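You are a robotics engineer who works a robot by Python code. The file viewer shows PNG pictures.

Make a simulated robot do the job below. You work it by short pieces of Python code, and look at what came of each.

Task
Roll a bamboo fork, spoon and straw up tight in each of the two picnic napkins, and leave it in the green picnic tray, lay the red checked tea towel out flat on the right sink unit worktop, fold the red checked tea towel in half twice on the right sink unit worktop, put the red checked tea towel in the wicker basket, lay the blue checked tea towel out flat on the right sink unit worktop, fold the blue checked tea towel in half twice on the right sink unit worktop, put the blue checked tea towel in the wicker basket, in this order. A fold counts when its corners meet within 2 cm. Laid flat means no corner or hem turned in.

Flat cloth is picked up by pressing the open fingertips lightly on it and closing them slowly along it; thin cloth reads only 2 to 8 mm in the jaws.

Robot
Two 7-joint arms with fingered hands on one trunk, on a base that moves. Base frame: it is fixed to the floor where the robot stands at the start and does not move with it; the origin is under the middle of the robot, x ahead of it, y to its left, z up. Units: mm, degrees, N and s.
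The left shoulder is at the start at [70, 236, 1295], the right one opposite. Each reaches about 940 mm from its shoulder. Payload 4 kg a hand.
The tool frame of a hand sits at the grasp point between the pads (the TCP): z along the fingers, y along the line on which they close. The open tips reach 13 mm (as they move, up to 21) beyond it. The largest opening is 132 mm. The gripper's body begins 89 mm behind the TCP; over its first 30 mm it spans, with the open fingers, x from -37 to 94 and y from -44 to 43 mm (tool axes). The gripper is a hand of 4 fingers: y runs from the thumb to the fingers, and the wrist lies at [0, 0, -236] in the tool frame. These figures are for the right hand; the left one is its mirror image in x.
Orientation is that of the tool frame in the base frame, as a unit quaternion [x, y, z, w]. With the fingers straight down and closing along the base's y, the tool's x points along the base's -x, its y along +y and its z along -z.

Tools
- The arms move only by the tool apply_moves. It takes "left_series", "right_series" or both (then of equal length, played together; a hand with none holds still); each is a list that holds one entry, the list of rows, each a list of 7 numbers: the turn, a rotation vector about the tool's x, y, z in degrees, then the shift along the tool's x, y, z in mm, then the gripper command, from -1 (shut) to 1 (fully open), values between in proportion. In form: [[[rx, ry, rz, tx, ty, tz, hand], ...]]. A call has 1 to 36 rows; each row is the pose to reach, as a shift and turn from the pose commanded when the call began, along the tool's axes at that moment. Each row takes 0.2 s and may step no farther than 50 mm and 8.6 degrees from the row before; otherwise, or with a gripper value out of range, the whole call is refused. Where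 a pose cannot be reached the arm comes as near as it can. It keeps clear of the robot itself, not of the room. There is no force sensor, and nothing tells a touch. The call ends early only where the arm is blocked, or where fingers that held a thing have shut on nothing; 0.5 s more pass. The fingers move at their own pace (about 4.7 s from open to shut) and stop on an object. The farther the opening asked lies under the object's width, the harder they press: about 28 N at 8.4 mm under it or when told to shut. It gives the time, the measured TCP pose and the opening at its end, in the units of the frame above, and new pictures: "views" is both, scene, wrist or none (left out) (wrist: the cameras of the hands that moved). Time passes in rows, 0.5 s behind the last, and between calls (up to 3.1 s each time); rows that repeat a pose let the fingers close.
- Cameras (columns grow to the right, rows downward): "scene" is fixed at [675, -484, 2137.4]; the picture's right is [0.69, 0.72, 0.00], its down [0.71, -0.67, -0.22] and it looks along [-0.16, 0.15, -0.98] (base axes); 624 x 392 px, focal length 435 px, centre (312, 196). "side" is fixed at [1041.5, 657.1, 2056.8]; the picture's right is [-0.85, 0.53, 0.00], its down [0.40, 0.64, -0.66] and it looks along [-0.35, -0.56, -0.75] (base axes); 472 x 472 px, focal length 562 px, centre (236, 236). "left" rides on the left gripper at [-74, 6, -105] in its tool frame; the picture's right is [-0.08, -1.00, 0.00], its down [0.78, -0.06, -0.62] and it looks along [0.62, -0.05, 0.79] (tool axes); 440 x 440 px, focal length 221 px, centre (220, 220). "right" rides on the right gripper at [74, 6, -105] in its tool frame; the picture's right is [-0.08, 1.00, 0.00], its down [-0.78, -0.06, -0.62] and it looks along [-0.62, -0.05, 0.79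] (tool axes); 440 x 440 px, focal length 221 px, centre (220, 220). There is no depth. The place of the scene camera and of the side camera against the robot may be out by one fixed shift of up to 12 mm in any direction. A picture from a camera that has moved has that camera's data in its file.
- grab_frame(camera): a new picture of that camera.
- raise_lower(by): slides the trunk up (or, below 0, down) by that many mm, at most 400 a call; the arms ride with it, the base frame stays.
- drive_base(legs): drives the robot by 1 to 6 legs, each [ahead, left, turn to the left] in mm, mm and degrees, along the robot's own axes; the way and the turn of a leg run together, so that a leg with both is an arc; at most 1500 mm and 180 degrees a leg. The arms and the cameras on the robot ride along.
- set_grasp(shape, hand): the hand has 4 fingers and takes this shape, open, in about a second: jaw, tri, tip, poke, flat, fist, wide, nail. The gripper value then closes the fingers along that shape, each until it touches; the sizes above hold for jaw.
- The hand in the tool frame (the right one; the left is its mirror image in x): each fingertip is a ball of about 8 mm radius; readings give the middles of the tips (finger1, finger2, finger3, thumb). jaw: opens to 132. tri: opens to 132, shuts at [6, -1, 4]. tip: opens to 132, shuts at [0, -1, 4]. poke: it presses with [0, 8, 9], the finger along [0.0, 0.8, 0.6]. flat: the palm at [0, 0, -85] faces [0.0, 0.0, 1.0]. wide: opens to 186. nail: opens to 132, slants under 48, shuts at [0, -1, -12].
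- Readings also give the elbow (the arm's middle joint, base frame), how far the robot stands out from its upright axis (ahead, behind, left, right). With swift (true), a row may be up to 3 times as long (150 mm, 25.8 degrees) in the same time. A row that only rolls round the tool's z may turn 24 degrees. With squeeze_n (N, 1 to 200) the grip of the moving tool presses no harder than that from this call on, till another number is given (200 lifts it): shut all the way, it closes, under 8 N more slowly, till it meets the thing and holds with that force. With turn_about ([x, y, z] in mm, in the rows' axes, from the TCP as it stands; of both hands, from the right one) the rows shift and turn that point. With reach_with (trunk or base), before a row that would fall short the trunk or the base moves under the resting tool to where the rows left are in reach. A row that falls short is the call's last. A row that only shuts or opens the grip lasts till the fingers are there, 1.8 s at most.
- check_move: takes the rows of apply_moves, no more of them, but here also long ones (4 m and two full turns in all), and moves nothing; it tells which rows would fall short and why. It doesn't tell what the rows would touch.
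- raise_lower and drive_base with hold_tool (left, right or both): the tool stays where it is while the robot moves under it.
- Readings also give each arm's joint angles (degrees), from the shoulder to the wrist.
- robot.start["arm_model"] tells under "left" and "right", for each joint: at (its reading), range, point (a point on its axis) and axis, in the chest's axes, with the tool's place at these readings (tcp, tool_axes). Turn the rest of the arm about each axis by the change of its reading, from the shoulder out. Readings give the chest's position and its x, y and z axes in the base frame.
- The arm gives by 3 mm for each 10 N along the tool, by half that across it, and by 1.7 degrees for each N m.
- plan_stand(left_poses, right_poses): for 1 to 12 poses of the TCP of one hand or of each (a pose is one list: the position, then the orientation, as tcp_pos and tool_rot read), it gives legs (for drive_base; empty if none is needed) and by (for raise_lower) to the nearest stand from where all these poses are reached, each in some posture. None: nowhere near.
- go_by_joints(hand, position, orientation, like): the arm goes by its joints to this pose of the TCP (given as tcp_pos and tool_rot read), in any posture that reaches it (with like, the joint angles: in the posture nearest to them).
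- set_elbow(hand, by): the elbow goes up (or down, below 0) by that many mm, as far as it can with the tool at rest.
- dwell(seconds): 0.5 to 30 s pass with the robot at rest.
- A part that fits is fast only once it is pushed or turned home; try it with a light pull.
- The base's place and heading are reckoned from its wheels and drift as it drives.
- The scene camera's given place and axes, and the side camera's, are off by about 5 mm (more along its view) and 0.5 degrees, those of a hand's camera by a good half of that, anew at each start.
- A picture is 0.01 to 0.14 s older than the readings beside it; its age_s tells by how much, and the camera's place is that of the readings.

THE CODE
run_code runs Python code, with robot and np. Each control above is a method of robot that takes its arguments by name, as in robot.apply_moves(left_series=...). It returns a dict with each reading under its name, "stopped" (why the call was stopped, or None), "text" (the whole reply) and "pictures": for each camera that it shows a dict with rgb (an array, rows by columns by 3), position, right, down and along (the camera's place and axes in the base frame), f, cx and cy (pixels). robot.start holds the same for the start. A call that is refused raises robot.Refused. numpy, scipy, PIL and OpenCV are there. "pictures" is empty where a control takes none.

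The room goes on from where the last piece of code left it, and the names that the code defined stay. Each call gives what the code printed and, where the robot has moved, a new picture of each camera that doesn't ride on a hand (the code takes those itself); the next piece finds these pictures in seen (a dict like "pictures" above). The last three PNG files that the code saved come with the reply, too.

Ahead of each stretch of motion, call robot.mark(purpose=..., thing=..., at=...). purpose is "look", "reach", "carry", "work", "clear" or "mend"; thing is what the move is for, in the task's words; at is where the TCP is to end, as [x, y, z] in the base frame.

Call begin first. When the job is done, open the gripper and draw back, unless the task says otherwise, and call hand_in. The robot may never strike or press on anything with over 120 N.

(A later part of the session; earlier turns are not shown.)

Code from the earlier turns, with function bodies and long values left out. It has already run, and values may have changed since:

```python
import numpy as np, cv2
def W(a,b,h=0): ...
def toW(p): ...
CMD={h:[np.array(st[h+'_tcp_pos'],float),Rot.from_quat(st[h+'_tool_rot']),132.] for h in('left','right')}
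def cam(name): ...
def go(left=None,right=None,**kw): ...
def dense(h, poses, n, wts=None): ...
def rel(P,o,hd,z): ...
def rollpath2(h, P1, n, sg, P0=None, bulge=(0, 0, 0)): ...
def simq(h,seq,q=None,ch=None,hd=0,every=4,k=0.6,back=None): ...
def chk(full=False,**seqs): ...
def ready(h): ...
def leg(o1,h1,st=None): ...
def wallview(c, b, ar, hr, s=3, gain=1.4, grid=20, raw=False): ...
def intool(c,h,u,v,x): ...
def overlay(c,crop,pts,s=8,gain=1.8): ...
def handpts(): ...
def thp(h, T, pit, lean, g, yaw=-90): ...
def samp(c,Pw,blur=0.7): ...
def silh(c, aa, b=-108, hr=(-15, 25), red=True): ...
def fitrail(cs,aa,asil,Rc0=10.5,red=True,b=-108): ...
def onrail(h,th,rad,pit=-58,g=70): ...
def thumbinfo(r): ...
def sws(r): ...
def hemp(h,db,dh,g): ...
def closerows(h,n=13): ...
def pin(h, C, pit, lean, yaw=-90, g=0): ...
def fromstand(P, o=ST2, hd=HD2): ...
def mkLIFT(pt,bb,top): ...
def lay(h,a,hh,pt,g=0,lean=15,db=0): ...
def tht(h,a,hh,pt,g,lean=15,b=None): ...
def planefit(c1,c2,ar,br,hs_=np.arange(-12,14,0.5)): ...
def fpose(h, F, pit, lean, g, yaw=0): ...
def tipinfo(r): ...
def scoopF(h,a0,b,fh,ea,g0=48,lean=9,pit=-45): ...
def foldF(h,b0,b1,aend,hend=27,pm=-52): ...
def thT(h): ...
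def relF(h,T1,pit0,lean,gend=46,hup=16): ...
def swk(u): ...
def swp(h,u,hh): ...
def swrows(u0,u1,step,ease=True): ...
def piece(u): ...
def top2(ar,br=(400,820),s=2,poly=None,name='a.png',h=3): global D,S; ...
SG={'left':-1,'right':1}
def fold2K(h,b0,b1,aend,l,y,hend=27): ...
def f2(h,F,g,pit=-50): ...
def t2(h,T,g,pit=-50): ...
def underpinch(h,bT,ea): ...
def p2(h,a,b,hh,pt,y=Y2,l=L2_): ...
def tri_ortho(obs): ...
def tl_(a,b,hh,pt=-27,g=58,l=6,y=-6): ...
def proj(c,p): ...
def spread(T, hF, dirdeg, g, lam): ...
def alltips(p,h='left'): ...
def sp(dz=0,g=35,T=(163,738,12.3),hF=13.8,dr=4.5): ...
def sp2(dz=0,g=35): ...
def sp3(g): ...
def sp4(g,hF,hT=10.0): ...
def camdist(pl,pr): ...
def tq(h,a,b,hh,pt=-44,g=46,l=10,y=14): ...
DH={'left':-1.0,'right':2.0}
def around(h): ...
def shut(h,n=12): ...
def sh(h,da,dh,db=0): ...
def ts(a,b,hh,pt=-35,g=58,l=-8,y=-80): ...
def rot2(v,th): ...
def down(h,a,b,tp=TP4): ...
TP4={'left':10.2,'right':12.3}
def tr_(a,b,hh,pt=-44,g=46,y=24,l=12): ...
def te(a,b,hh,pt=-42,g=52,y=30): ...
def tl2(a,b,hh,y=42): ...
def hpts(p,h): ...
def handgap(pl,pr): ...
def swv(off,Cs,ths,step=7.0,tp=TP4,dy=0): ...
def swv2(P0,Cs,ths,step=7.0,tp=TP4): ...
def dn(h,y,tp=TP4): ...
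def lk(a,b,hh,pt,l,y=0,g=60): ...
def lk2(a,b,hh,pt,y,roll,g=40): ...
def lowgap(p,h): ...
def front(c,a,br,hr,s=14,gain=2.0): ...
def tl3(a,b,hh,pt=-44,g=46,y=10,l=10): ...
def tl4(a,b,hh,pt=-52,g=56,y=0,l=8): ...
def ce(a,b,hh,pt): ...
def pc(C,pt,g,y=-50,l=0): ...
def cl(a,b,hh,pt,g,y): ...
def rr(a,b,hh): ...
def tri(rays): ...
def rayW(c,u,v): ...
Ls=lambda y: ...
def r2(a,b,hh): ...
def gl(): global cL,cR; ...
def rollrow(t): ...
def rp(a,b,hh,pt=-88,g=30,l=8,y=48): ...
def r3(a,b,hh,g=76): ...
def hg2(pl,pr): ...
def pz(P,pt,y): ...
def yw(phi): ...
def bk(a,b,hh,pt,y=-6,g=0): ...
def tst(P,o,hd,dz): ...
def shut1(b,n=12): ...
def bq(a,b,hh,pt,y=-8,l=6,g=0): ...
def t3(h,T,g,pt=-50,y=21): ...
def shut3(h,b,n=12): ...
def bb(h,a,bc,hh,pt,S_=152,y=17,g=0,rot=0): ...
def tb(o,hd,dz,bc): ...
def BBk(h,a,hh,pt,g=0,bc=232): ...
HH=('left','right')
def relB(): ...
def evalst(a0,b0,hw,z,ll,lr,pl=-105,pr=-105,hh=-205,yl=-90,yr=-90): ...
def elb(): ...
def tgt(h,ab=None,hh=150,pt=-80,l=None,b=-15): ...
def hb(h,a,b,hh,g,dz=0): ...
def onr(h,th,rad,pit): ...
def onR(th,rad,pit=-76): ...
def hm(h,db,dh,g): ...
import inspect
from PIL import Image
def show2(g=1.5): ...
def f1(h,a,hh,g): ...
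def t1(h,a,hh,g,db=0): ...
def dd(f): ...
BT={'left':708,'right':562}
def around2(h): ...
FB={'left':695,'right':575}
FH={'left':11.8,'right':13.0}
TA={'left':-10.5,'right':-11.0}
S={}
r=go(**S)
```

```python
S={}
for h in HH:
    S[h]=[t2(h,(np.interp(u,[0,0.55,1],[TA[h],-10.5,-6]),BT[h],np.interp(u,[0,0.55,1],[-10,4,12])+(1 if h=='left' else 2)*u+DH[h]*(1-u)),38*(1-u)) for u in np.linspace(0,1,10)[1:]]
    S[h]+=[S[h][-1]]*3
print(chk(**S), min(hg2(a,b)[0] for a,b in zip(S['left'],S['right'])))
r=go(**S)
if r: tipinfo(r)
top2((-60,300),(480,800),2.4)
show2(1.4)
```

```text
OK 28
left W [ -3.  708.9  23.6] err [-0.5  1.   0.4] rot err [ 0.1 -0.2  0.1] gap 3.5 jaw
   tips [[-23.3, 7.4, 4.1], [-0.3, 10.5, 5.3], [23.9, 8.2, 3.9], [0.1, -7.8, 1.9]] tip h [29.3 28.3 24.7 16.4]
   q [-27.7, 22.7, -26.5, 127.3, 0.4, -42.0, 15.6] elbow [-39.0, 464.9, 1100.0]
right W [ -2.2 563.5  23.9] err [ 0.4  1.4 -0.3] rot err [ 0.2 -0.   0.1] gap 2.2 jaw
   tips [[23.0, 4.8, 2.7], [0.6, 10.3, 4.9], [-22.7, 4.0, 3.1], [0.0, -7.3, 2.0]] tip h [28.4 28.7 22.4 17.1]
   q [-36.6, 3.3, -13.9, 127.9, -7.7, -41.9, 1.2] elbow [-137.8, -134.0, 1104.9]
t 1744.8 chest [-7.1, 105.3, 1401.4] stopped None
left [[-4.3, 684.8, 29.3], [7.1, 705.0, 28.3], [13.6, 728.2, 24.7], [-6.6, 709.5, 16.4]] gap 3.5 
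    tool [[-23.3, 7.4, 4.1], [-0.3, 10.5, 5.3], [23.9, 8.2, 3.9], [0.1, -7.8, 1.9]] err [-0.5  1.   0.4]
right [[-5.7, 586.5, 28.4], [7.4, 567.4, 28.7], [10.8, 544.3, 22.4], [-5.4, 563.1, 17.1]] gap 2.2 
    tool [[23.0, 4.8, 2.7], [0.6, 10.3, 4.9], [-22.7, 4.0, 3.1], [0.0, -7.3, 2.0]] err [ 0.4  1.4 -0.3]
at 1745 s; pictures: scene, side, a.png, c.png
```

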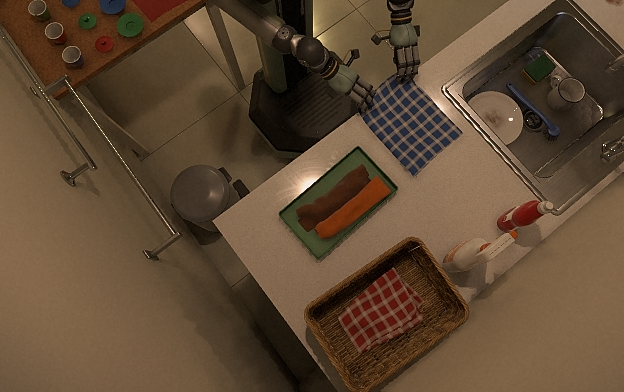

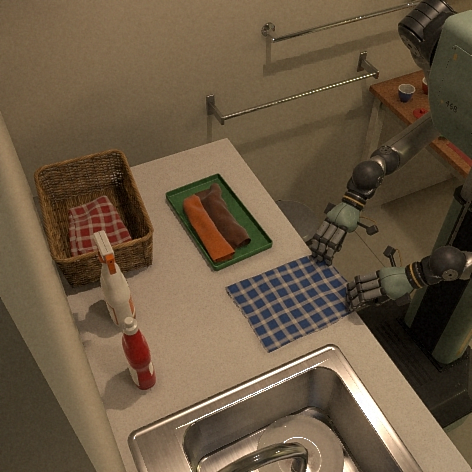

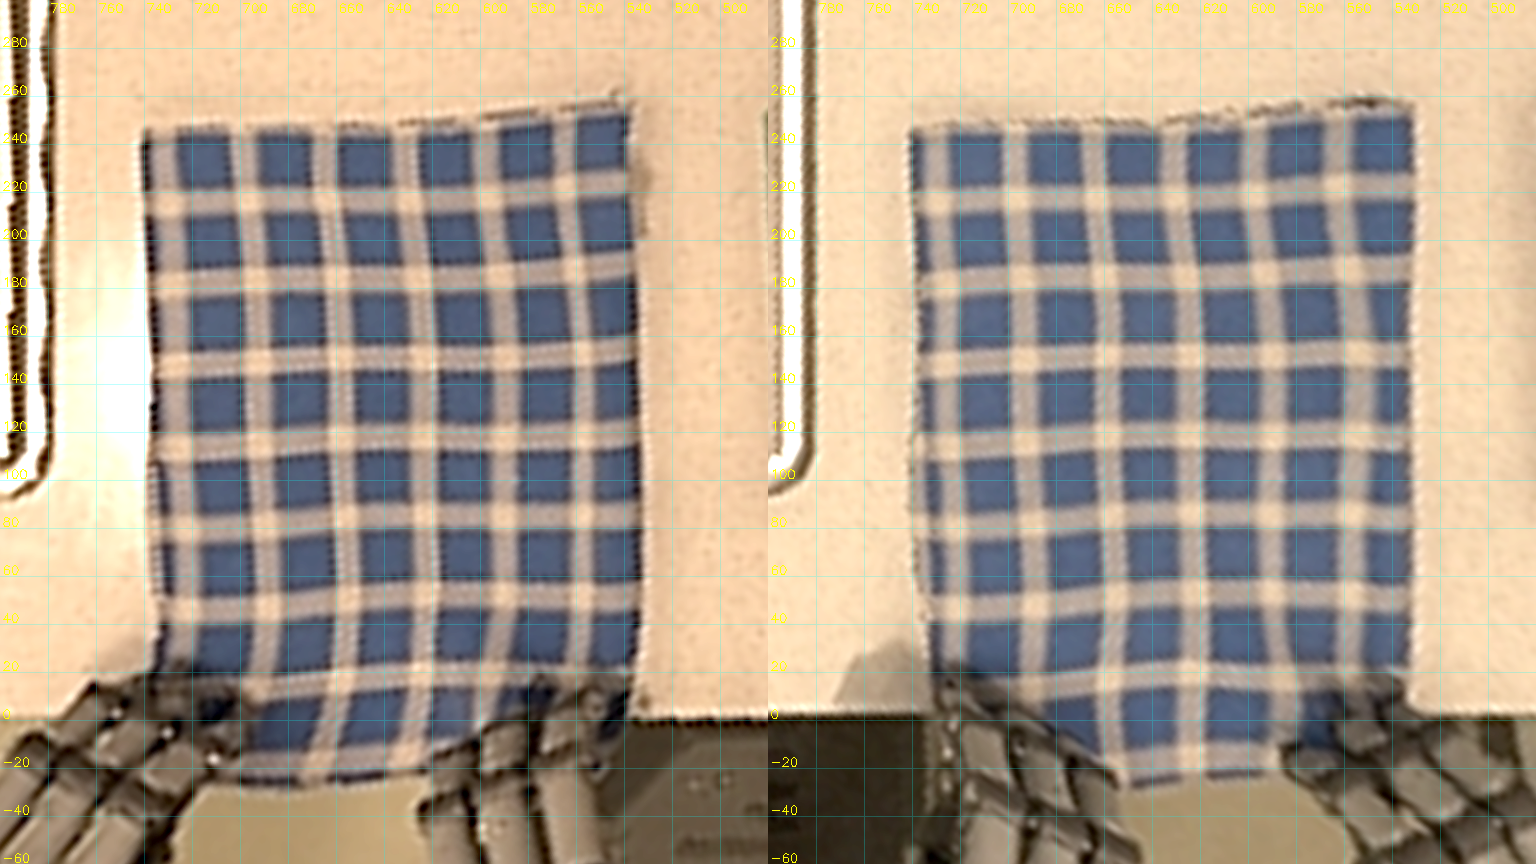

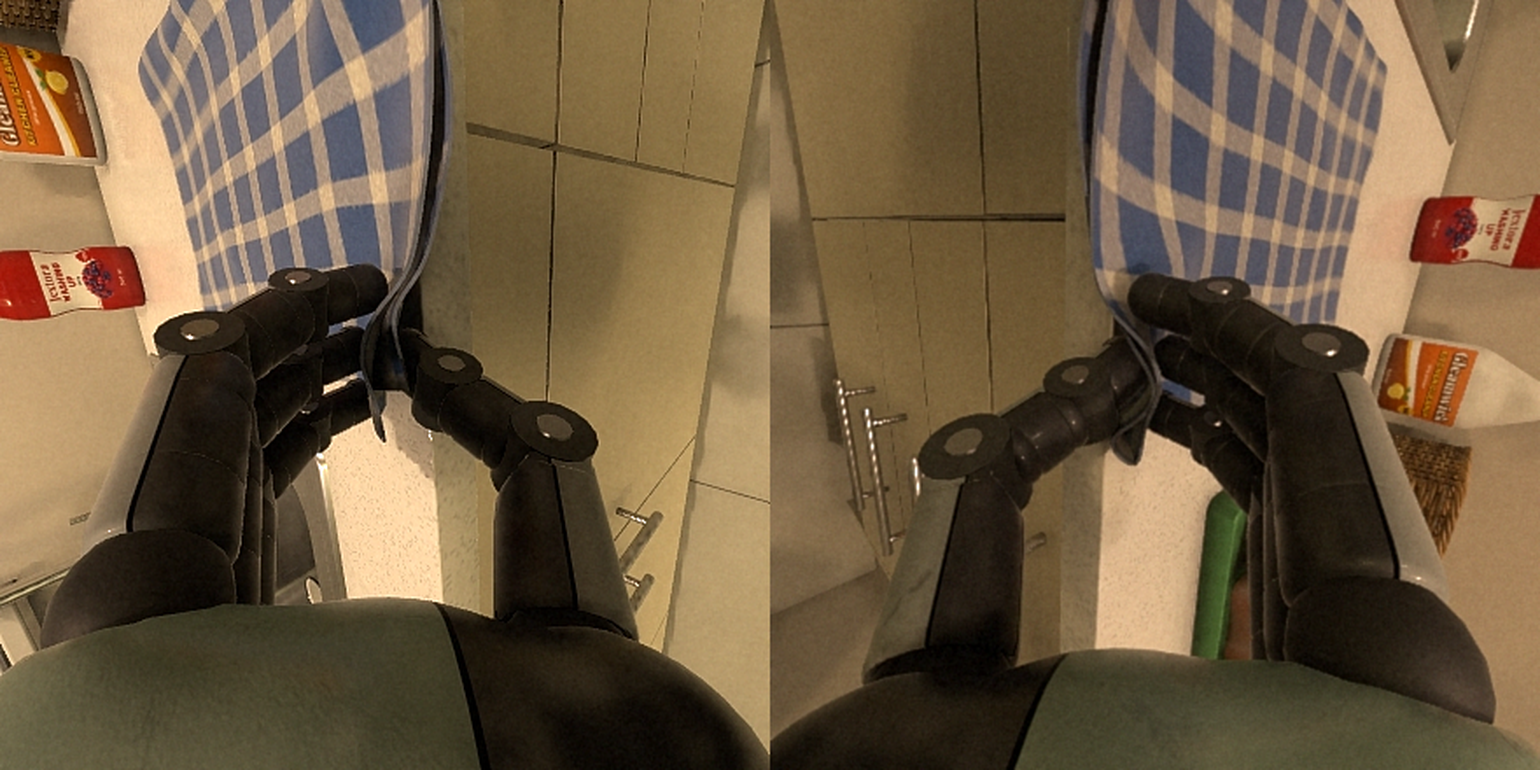

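```python
robot.mark(purpose='work',thing='blue checked tea towel',at=[float(x) for x in W(200,638,33)])
b0={'left':709,'right':563.5}; b1={'left':712,'right':565.5}; AE={'left':194,'right':203}
S={}
for h in HH:
    ae=AE[h]
    K=[(6,36,-50,0),(45,76,-52,0.2),(112,98,-52,0.55),(ae-48,80,-45,0.85),(ae-16,50,-39,1),(ae,33,-35,1)]
    S[h]=dense(h,[p2(h,a,b0[h]+(b1[h]-b0[h])*f,hh,pt) for a,hh,pt,f in K],24)
print(chk(**S), min(hg2(a,b)[0] for a,b in zip(S['left'],S['right'])),[min(lowgap(p,h) for p in S[h][5:]) for h in HH])
r=go(**S)
if r: tipinfo(r)
top2((60,300),(480,800),2.4)
show2(1.4)
```

```text
OK 25 [19, 25]
left W [191.6 713.9  37.5] err [-0.9  0.7  0.3] rot err [ 0.1 -0.3  0.1] gap 0.0 jaw
   tips [[-23.1, 7.1, 5.7], [0.3, 11.7, 5.4], [22.8, 5.9, 4.6], [0.0, -7.6, 3.4]] tip h [40.3 39.8 33.8 30.4]
   q [13.7, 8.7, -12.9, 98.0, -55.0, -62.6, 54.3] elbow [192.9, 372.0, 1074.1]
right W [202.1 565.4  43. ] err [0.6 1.1 0.3] rot err [-0.4 -0.3  0. ] gap 1.1 jaw
   tips [[23.3, 4.1, 3.0], [0.6, 10.3, 4.9], [-23.7, 3.6, 3.1], [0.0, -7.3, 2.0]] tip h [46.2 45.1 39.3 37.2]
   q [7.1, -6.0, -1.2, 100.9, -37.0, -71.8, 23.6] elbow [120.9, -102.8, 1063.1]
t 1750.2 chest [-4.6, 105.3, 1401.4] stopped None
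left [[192.3, 689.2, 40.3], [203.8, 710.2, 39.8], [206.4, 732.5, 33.8], [187.3, 714.4, 30.4]] gap 0.0 
    tool [[-23.1, 7.1, 5.7], [0.3, 11.7, 5.4], [22.8, 5.9, 4.6], [0.0, -7.6, 3.4]] err [-0.9  0.7  0.3]
right [[199.1, 588.8, 46.2], [212.5, 569.4, 45.1], [214.4, 544.9, 39.3], [197.3, 564.6, 37.2]] gap 1.1 
    tool [[23.3, 4.1, 3.0], [0.6, 10.3, 4.9], [-23.7, 3.6, 3.1], [0.0, -7.3, 2.0]] err [0.6 1.1 0.3]
at 1750 s; pictures: scene, side, a.png, c.png
```

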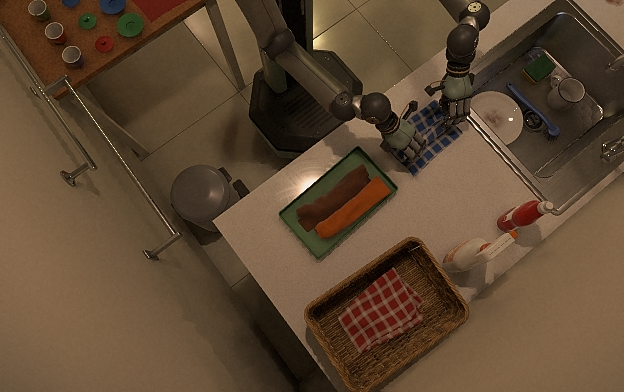

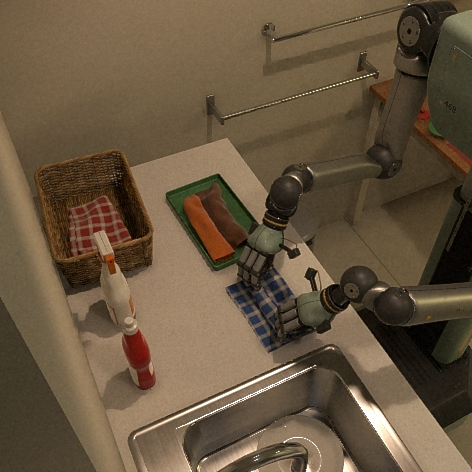

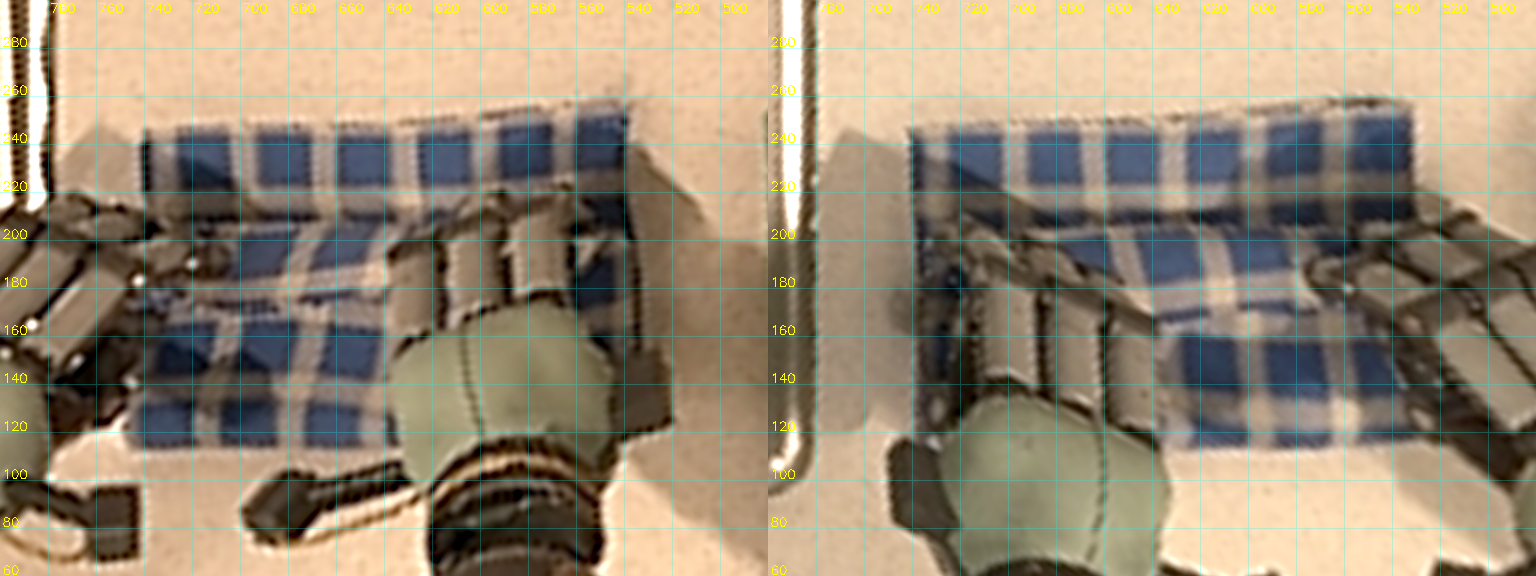

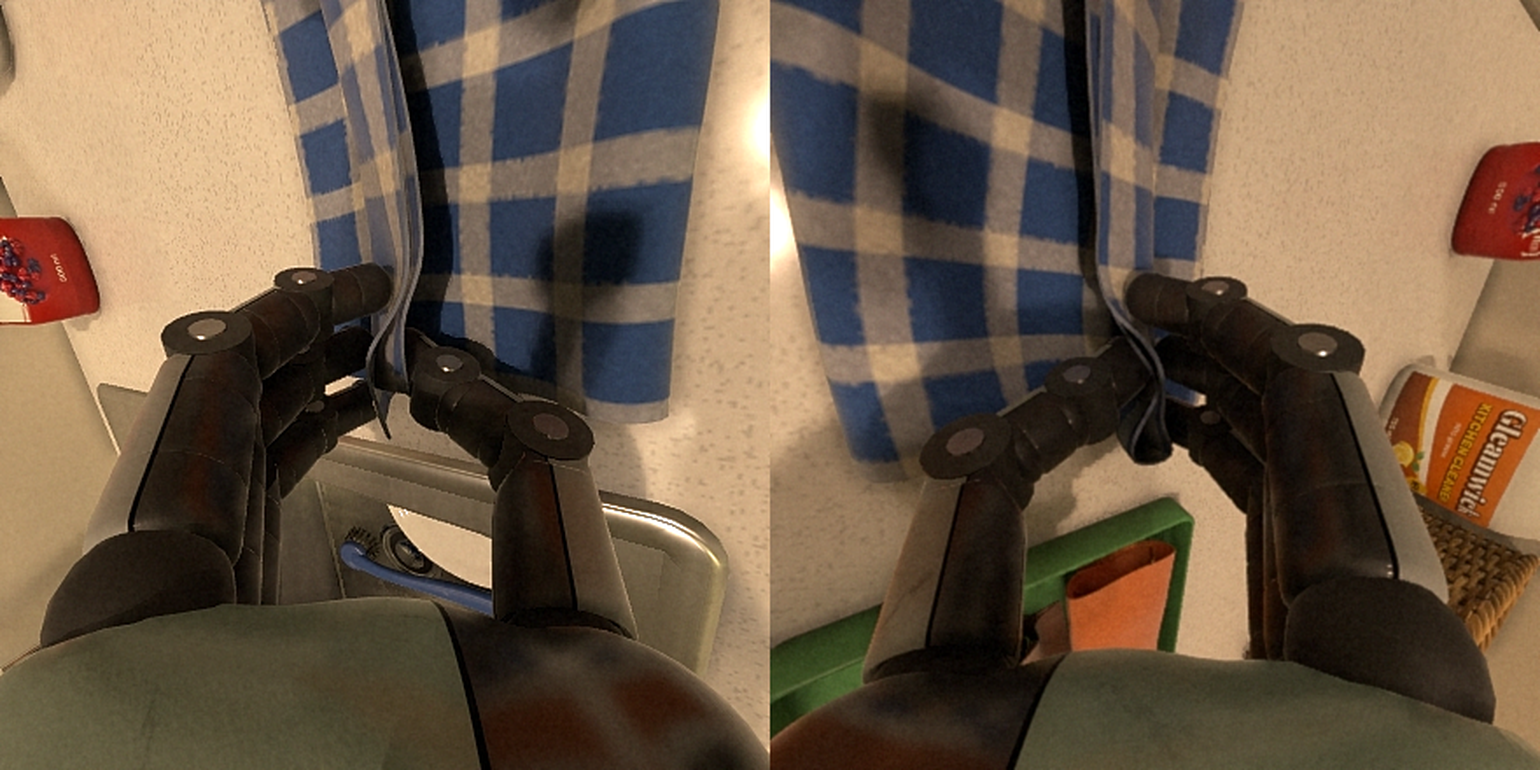

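```python
robot.mark(purpose='work',thing='blue checked tea towel',at=[float(x) for x in W(205,638,24)])
def rel2(h,T1,pit0=-35,gend=46,hup=18):
    T0=np.array(thT(h),float); T1=np.array(T1,float)
    f_=lambda T,pt,g: thp(h,T,pt,10,g,SG[h]*14)
    rows=[f_((2*T0+T1)/3,pit0,0),f_((T0+2*T1)/3,pit0,0),f_(T1,pit0,0)]
    n=10
    for i in range(1,n+1):
        f=i/n; rows.append(f_(T1+[-3*f**3,0,hup*(max(0,f-0.7)/0.3)**1.5],pit0-2*f,gend*f))
    return rows
T={h:np.array(thT(h),float) for h in HH}; print(T)
S={'left':rel2('left',(T['left'][0]+1,T['left'][1],17.5)),'right':rel2('right',(T['right'][0]+0,T['right'][1],22))}
print(chk(**S), min(hg2(a,b)[0] for a,b in zip(S['left'],S['right'])),[min(lowgap(p,h) for p in S[h]) for h in HH])
r=go(**S)
if r: tipinfo(r)
top2((60,300),(480,800),2.4)
show2(1.4)
```

```text
{'left': array([186.59358525, 713.93610869,  28.24116571]), 'right': array([195.59358525, 563.56389131,  33.74116571])}
OK 18 [8, 13]
left W [207.3 709.8  59.3] err [-0.7  1.   0.8] rot err [ 0.2 -0.1 -0. ] gap 44.0 jaw
   tips [[-23.5, 31.4, 5.9], [0.3, 30.6, 5.1], [22.9, 30.8, 5.1], [-0.1, -32.6, 4.0]] tip h [76.7 73.6 70.5 36.6]
   q [15.7, 7.8, -12.4, 98.2, -55.5, -63.1, 54.4] elbow [204.0, 366.0, 1078.0]
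right W [217.  569.3  62.5] err [ 0.9  0.6 -0.5] rot err [ 0.2 -0.2  0.1] gap 44.4 jaw
   tips [[23.2, 31.3, 4.4], [0.0, 30.9, 4.3], [-23.0, 31.7, 4.8], [0.8, -32.3, 4.1]] tip h [81.  77.6 74.5 40. ]
   q [9.4, -7.1, -0.6, 100.7, -37.5, -72.7, 23.5] elbow [134.9, -98.0, 1067.1]
t 1753.9 chest [-3.8, 104.9, 1401.4] stopped None
left [[226.9, 680.1, 76.7], [233.9, 702.6, 73.6], [241.7, 723.6, 70.5], [184.1, 714.8, 36.6]] gap 44.0 
    tool [[-23.5, 31.4, 5.9], [0.3, 30.6, 5.1], [22.9, 30.8, 5.1], [-0.1, -32.6, 4.0]] err [-0.7  1.   0.8]
right [[235.8, 598.3, 81.0], [243.3, 576.6, 77.6], [251.9, 555.4, 74.5], [193.7, 565.1, 40.0]] gap 44.4 
    tool [[23.2, 31.3, 4.4], [0.0, 30.9, 4.3], [-23.0, 31.7, 4.8], [0.8, -32.3, 4.1]] err [ 0.9  0.6 -0.5]
at 1754 s; pictures: scene, side, a.png, c.png
```

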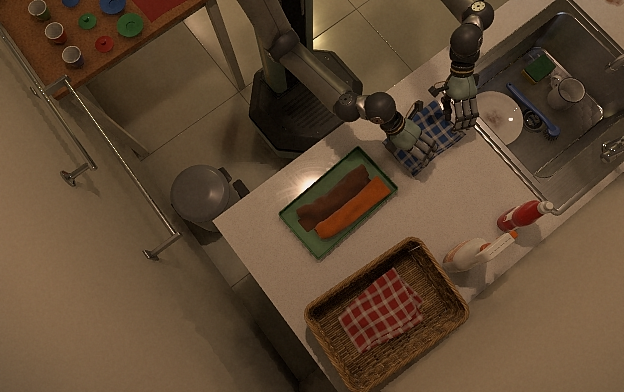

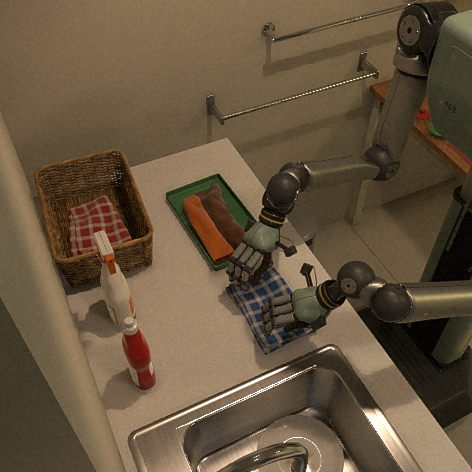

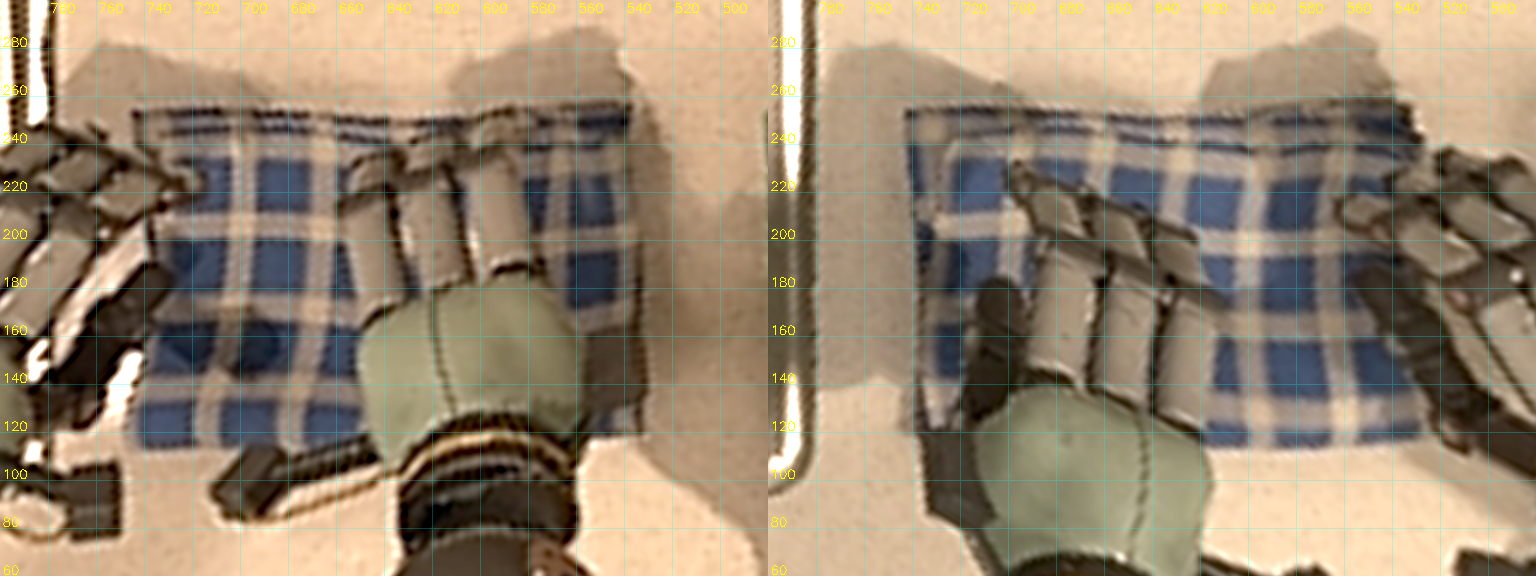

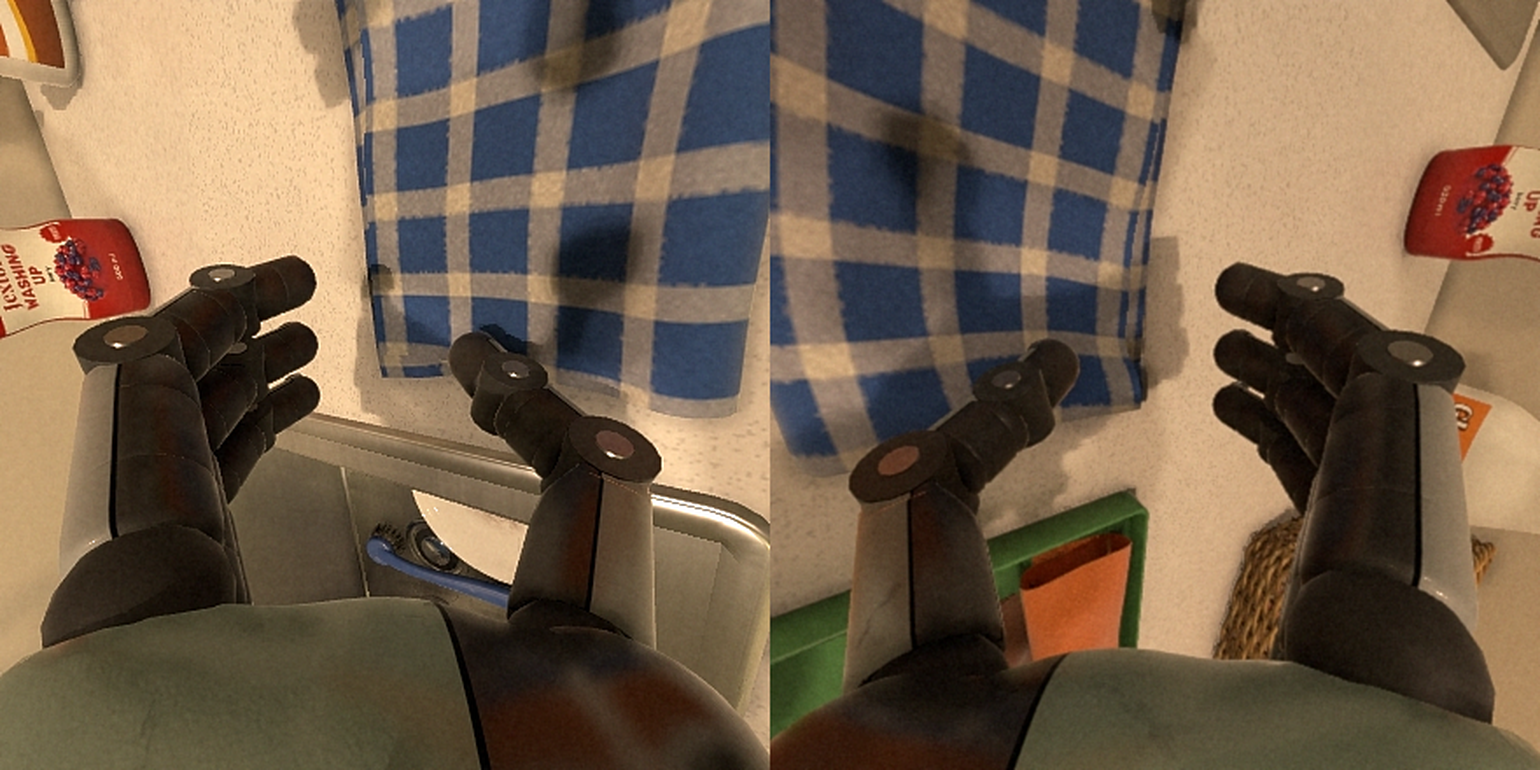

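```python
top2((200,280),(690,770),8,h=10)
c=cam('left')
im=robot.grab_frame(camera='left')['pictures']['left']
x0,y0=195,170
crop=im['rgb'][y0:y0+70,x0:x0+80].astype(float)*2.0
Image.fromarray(crop.clip(0,255).astype('uint8')).resize((960,840),Image.BICUBIC).save('c.png')
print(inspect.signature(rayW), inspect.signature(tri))
def ray_h(im,u,v,hh):
    d=np.array(im['along'])+np.array(im['right'])*(u-im['cx'])/im['f']+np.array(im['down'])*(v-im['cy'])/im['f']
    p=toW(np.array(im['position'],float)); q=toW(np.array(im['position'])+100*d)
    t=(hh-p[2])/(q[2]-p[2]); return (p+t*(q-p)).round(1)
for nm,(u,v) in {'inner':(381/1.75,377/1.75),'outer?':(388/1.75,366/1.75)}.items(): print(nm,[ray_h(im,u,v,hh) for hh in (6,10,14)])
```

```text
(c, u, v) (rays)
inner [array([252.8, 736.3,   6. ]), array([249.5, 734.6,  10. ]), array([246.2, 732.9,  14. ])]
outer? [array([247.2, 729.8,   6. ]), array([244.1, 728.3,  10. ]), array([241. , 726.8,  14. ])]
at 1754 s; pictures: a.png, c.png
```

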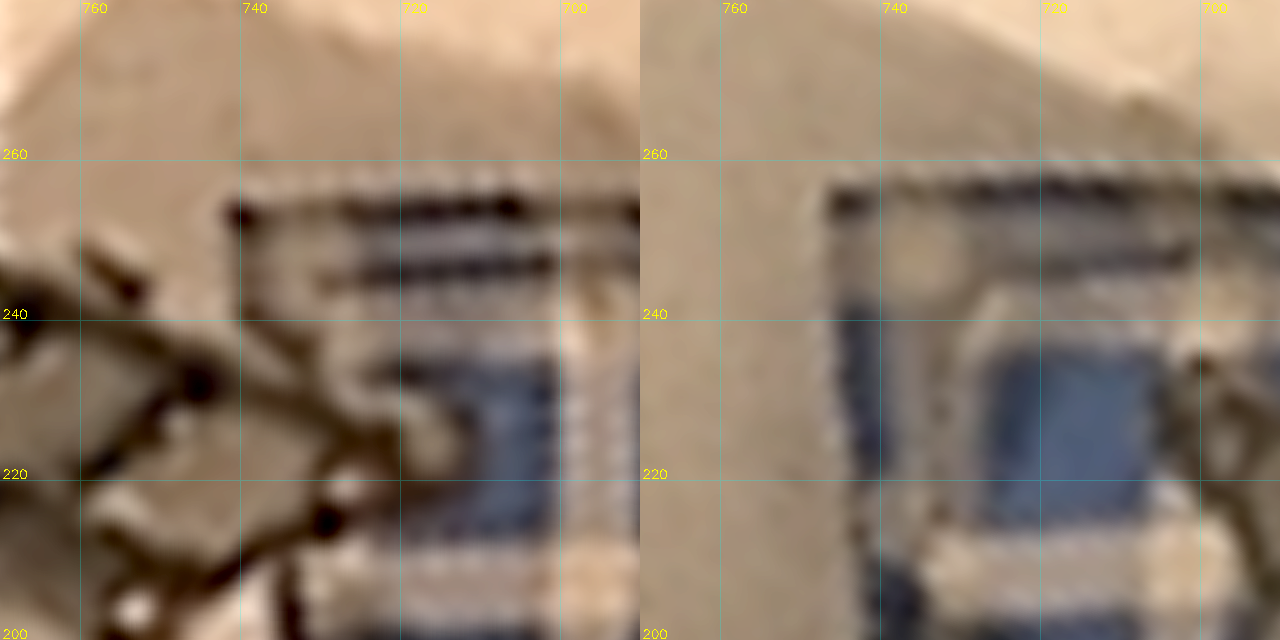

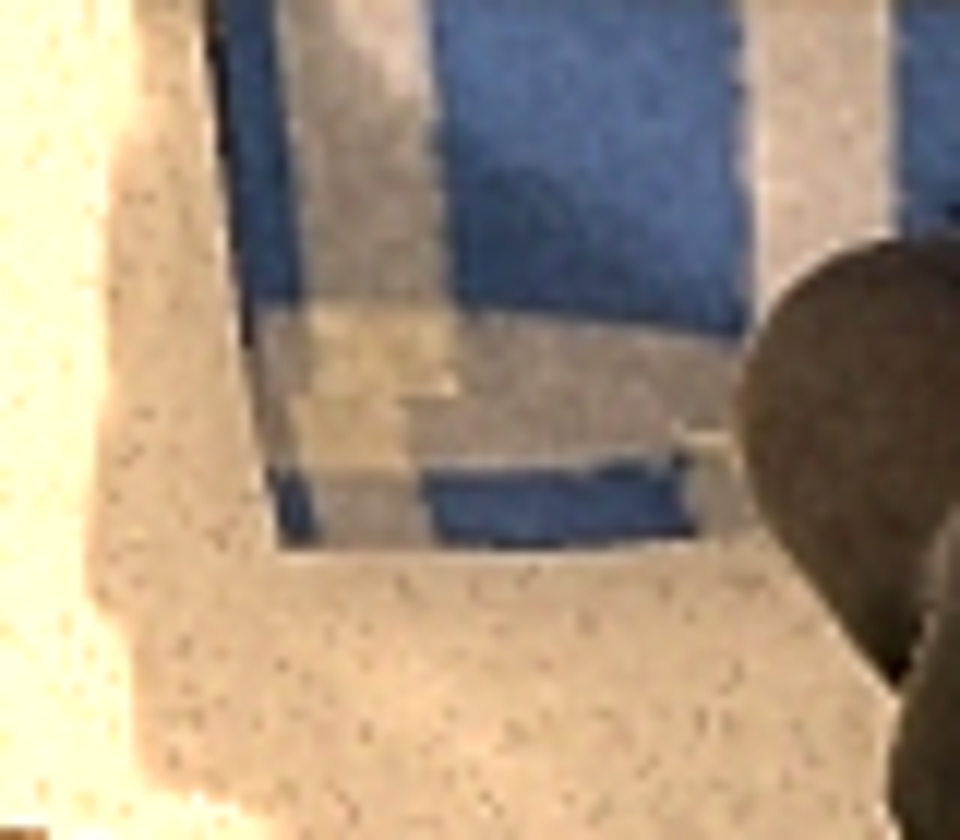

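```python
r=robot.dwell(seconds=1.5)
robot.mark(purpose='reach',thing='blue checked tea towel',at=[float(x) for x in W(20,638,12)])
BT={'left':716,'right':563}
A0={'left':153,'right':159}; DR={'left':135,'right':141}
S={}
for h in HH:
    S[h]=dense(h,[tq(h,A0[h],BT[h],34)],5)+[tq(h,A0[h],BT[h],TP4[h]+d) for d in (13,7,3,0.5,0.5)]
    us=np.linspace(0,1,23)[1:]; us=0.35*(3*us**2-2*us**3)+0.65*us
    S[h]+=[tq(h,A0[h]-DR[h]*u,BT[h],TP4[h]+0.5) for u in us]
print(chk(**S), min(hg2(a,b)[0] for a,b in zip(S['left'],S['right'])))
r=go(**S)
if r: tipinfo(r)
top2((-60,180),(480,800),2.4)
show2(1.4)
for f in (bb,BBk,relB,t3,shut3): dd(f)
```

```text
OK 20
left W [ 37.8 712.4  40.4] err [-0.7  0.8  3.9] rot err [-0.2 -0.  -0.1] gap 44.9 jaw
   tips [[-23.5, 31.4, 5.9], [0.3, 30.6, 5.1], [22.9, 30.8, 5.1], [-0.1, -32.6, 4.0]] tip h [61.1 58.1 55.4 14.9]
   q [-14.6, 25.7, -26.0, 126.7, -15.4, -54.8, 36.1] elbow [36.1, 477.0, 1085.0]
right W [ 39.6 568.2  40.3] err [1.  0.8 1.7] rot err [-0.3 -0.1  0.1] gap 45.8 jaw
   tips [[23.2, 31.3, 4.4], [0.0, 30.9, 4.3], [-23.0, 31.7, 4.8], [0.6, -33.1, 4.4]] tip h [62.  58.9 56.2 14.1]
   q [-23.5, 8.8, -17.5, 127.2, -10.1, -56.7, 14.3] elbow [-68.1, -170.9, 1072.9]
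t 1762.3 chest [-7.2, 105.5, 1400.5] stopped None
left [[55.1, 683.2, 61.1], [62.4, 705.7, 58.1], [70.6, 726.6, 55.4], [17.6, 716.5, 14.9]] gap 44.9 
    tool [[-23.5, 31.4, 5.9], [0.3, 30.6, 5.1], [22.9, 30.8, 5.1], [-0.1, -32.6, 4.0]] err [-0.7  0.8  3.9]
right [[55.9, 596.5, 62.0], [63.7, 574.9, 58.9], [72.7, 553.9, 56.2], [19.1, 564.6, 14.1]] gap 45.8 
    tool [[23.2, 31.3, 4.4], [0.0, 30.9, 4.3], [-23.0, 31.7, 4.8], [0.6, -33.1, 4.4]] err [1.  0.8 1.7]
bb rot2 + NULL np array + NULL|self 0 S_ 2 / h 'left' bool(==) to L1 1 to L2 -1 * BLIST CALL rot CALL d axf + NULL h, a d 0 SUBSCR + bc, d 1 SUBSCR + hh HO h SUBSCR - h 'right' bool(==) to L3 2 to L4 0 + BTUPLE SG h SUBSCR y * rot + pt 10 g CALL RETURN
BBk bb + NULL h, a bc, hh pt 153 -5 g ('rot', 'g') CALL_K RETURN
relB T0 h y BMAP out HH GET_IT to L2 h np array + NULL|self alltips + NULL CMD h SUBSCR h CALL 3 SUBSCR CALL T0 SG h SUBSCR 17 * 5 - y T0 h y BTUPLE <code object <lambda> at 0x7f0dc5cb7d30, file "code612", line 6> MAKE_F closure f dense + NULL h f -4 -2 20 -32 CALL f -12 2 38 -32 CALL f -22 22 46 -33 CALL f -34 60 50 -38 CALL f -55 130 56 -50 CALL BLIST 16 BLIST (3, 3, 3, 3, 4) LIST_E ('wts',) CALL_K out h STORE_ to L1 END_FO POP_TO out RETURN
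t3 thp + NULL h, T pt 10 g SG h SUBSCR y * CALL RETURN
shut3 CMD h SUBSCR 2 SUBSCR g0 np array + NULL|self alltips + NULL CMD h SUBSCR h CALL 3 SUBSCR CALL T0 BLIST out np linspace + NULL|self 0 1 n 1 + CALL 1 None SLICE GET_IT to L2 t, out append + NULL|self t3 + NULL h, T0 0 SUBSCR -12 T0 0 SUBSCR - min + NULL 1 1.6 t * CALL * + T0 1 SUBSCR b, T0 1 SUBSCR - min + NULL 1 3 t * CALL * + T0 2 SUBSCR 2 DH h SUBSCR + T0 2 SUBSCR - t * + BTUPLE g0 1 t - * CALL CALL POP_TO to L1 END_FO POP_TO out, out -1 SUBSCR BLIST 2 * + RETURN
at 1762 s; pictures: scene, side, a.png, c.png
```

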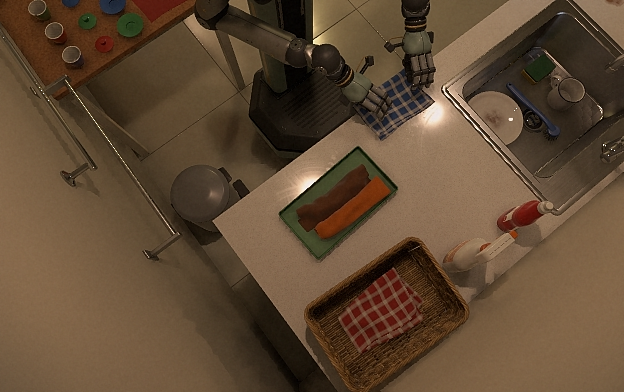

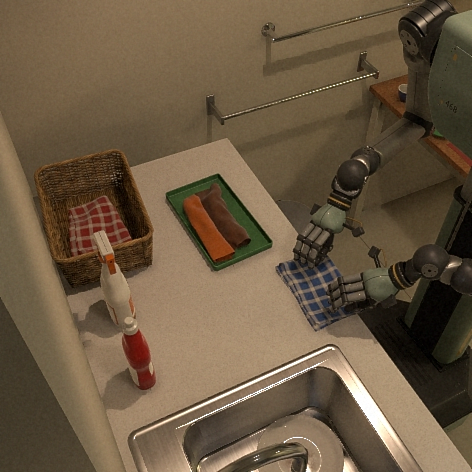

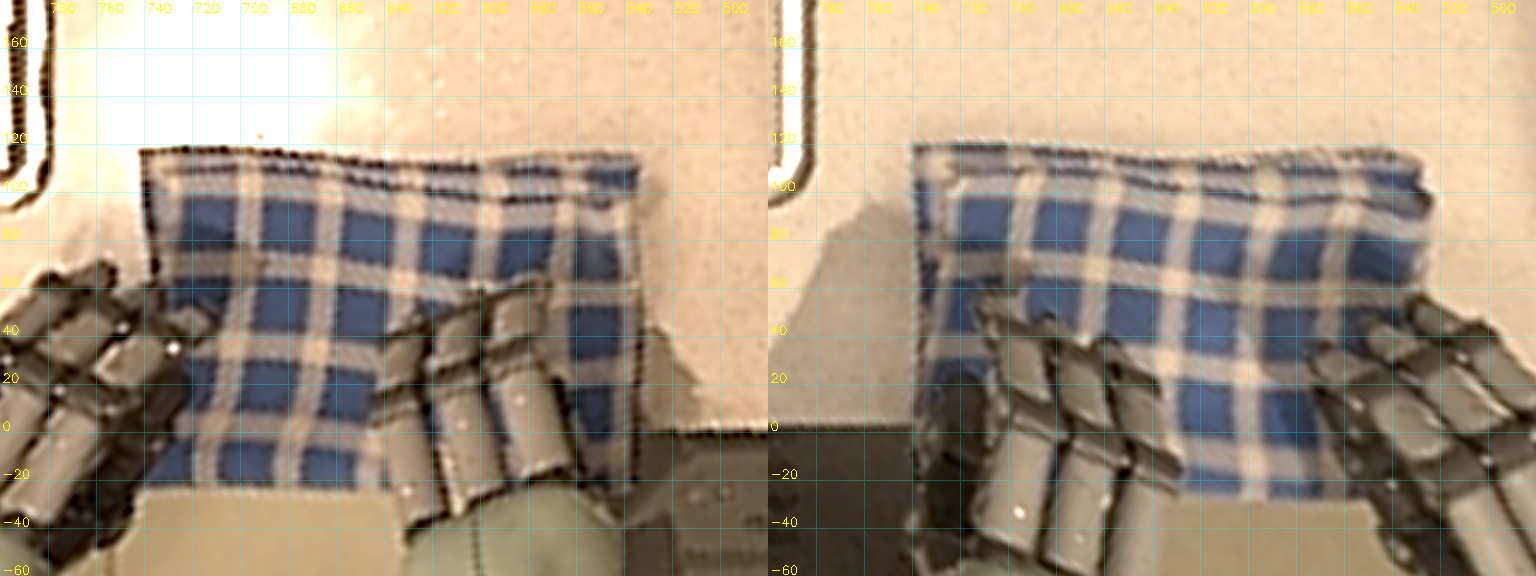

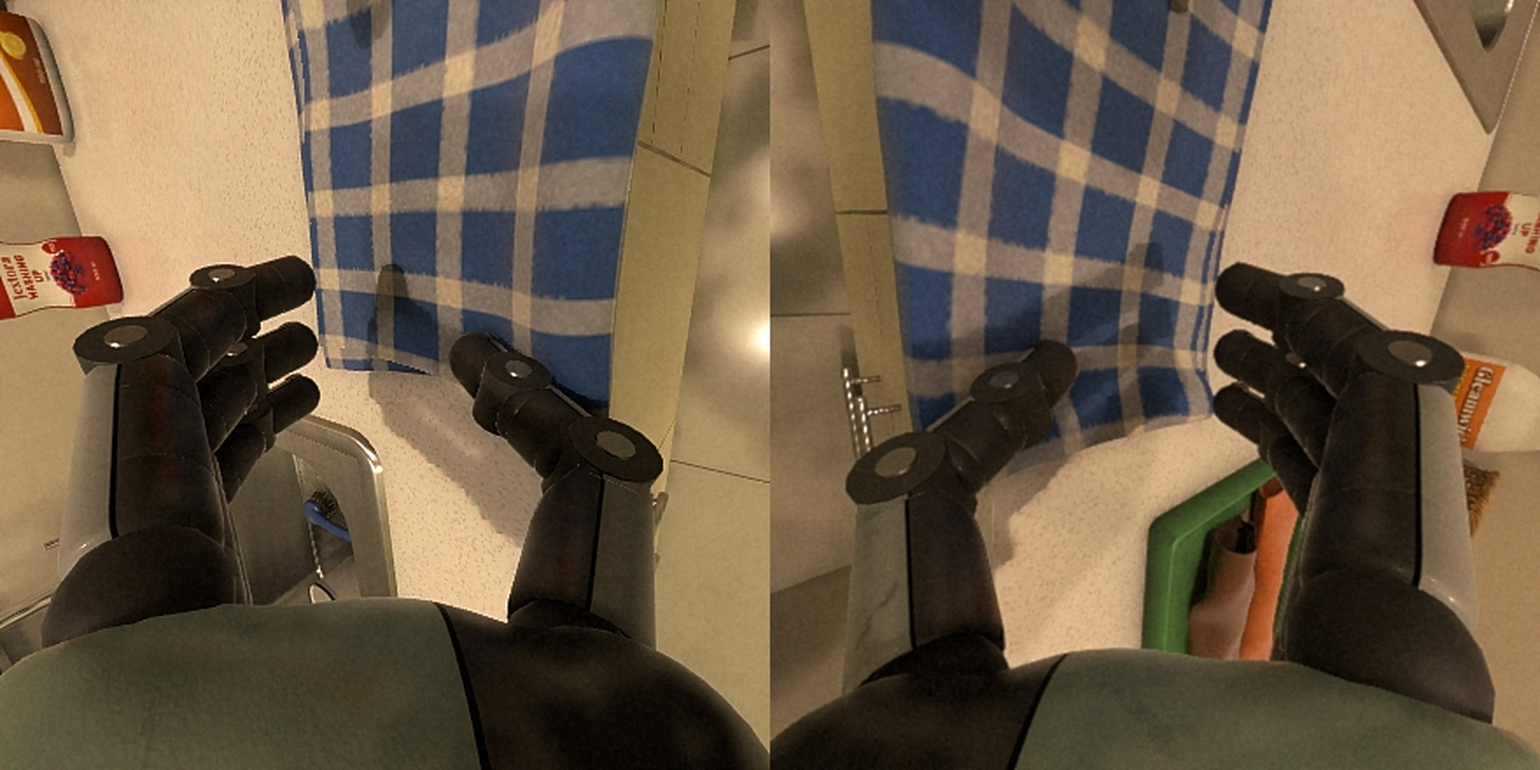

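```python
BT={'left':715,'right':562}
robot.mark(purpose='reach',thing='blue checked tea towel',at=[float(x) for x in W(0,638,15)])
def around3(h):
    K=((14,34,50,-45),(-4,42,56,-46),(-34,34,64,-48),(-48,2,66,-50),(-43,-28,66,-50),(-27,-35,64,-50),(-14,-30,60,-50))
    return dense(h,[t2(h,(a,BT[h],hh+DH[h]),g,pt) for a,hh,g,pt in K],14)
S={}
for h in HH:
    save=CMD[h]
    first=[tq(h,18,BT[h],20),tq(h,18,BT[h],28)]
    CMD[h]=first[-1]; rest=around3(h); CMD[h]=save
    S[h]=first+rest
    S[h]+=[t2(h,(np.interp(u,[0,0.2,0.75,1],[-14,-11.5,-11,-7]),BT[h],np.interp(u,[0,0.75,1],[-30,3,11])+DH[h]*(1-u)+(1 if h=='left' else 2)*u),60*(1-u)) for u in np.linspace(0,1,14)[1:]]
    S[h]+=[S[h][-1]]*3
print(len(S['left']),chk(**S), min(hg2(a,b)[0] for a,b in zip(S['left'],S['right'])))
r=go(**S)
if r: tipinfo(r)
top2((-60,180),(480,800),2.4)
show2(1.4)
```

```text
32 OK 27
left W [ -5.  716.   23.4] err [-1.4  1.2  1.2] rot err [ 0.1 -0.1 -0.2] gap 7.3 jaw
   tips [[-22.8, 6.9, 2.9], [0.5, 11.3, 5.0], [22.9, 5.9, 2.6], [0.3, -8.0, 1.1]] tip h [29.5 28.8 23.6 16.5]
   q [-25.8, 28.2, -29.9, 127.8, 3.5, -41.7, 19.6] elbow [-22.0, 492.9, 1106.9]
right W [ -3.1 563.   22.6] err [ 0.4  0.9 -0.6] rot err [ 0.1 -0.  -0.2] gap 6.4 jaw
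   tips [[23.2, 6.9, 3.6], [0.0, 10.0, 4.6], [-23.1, 8.1, 3.8], [-0.2, -7.9, 1.1]] tip h [28.1 27.3 23.9 15.8]
   q [-33.6, 13.2, -20.9, 127.9, 0.1, -41.3, 6.7] elbow [-123.9, -191.2, 1101.0]
t 1769.6 chest [-7.4, 105.5, 1400.5] stopped None
left [[-7.0, 692.9, 29.5], [5.7, 713.0, 28.8], [8.9, 735.3, 23.6], [-9.1, 717.1, 16.5]] gap 7.3 
    tool [[-22.8, 6.9, 2.9], [0.5, 11.3, 5.0], [22.9, 5.9, 2.6], [0.3, -8.0, 1.1]] err [-1.4  1.2  1.2]
right [[-4.9, 586.8, 28.1], [6.3, 566.2, 27.3], [13.1, 544.3, 23.9], [-7.2, 562.0, 15.8]] gap 6.4 
    tool [[23.2, 6.9, 3.6], [0.0, 10.0, 4.6], [-23.1, 8.1, 3.8], [-0.2, -7.9, 1.1]] err [ 0.4  0.9 -0.6]
at 1770 s; pictures: scene, side, a.png, c.png
```

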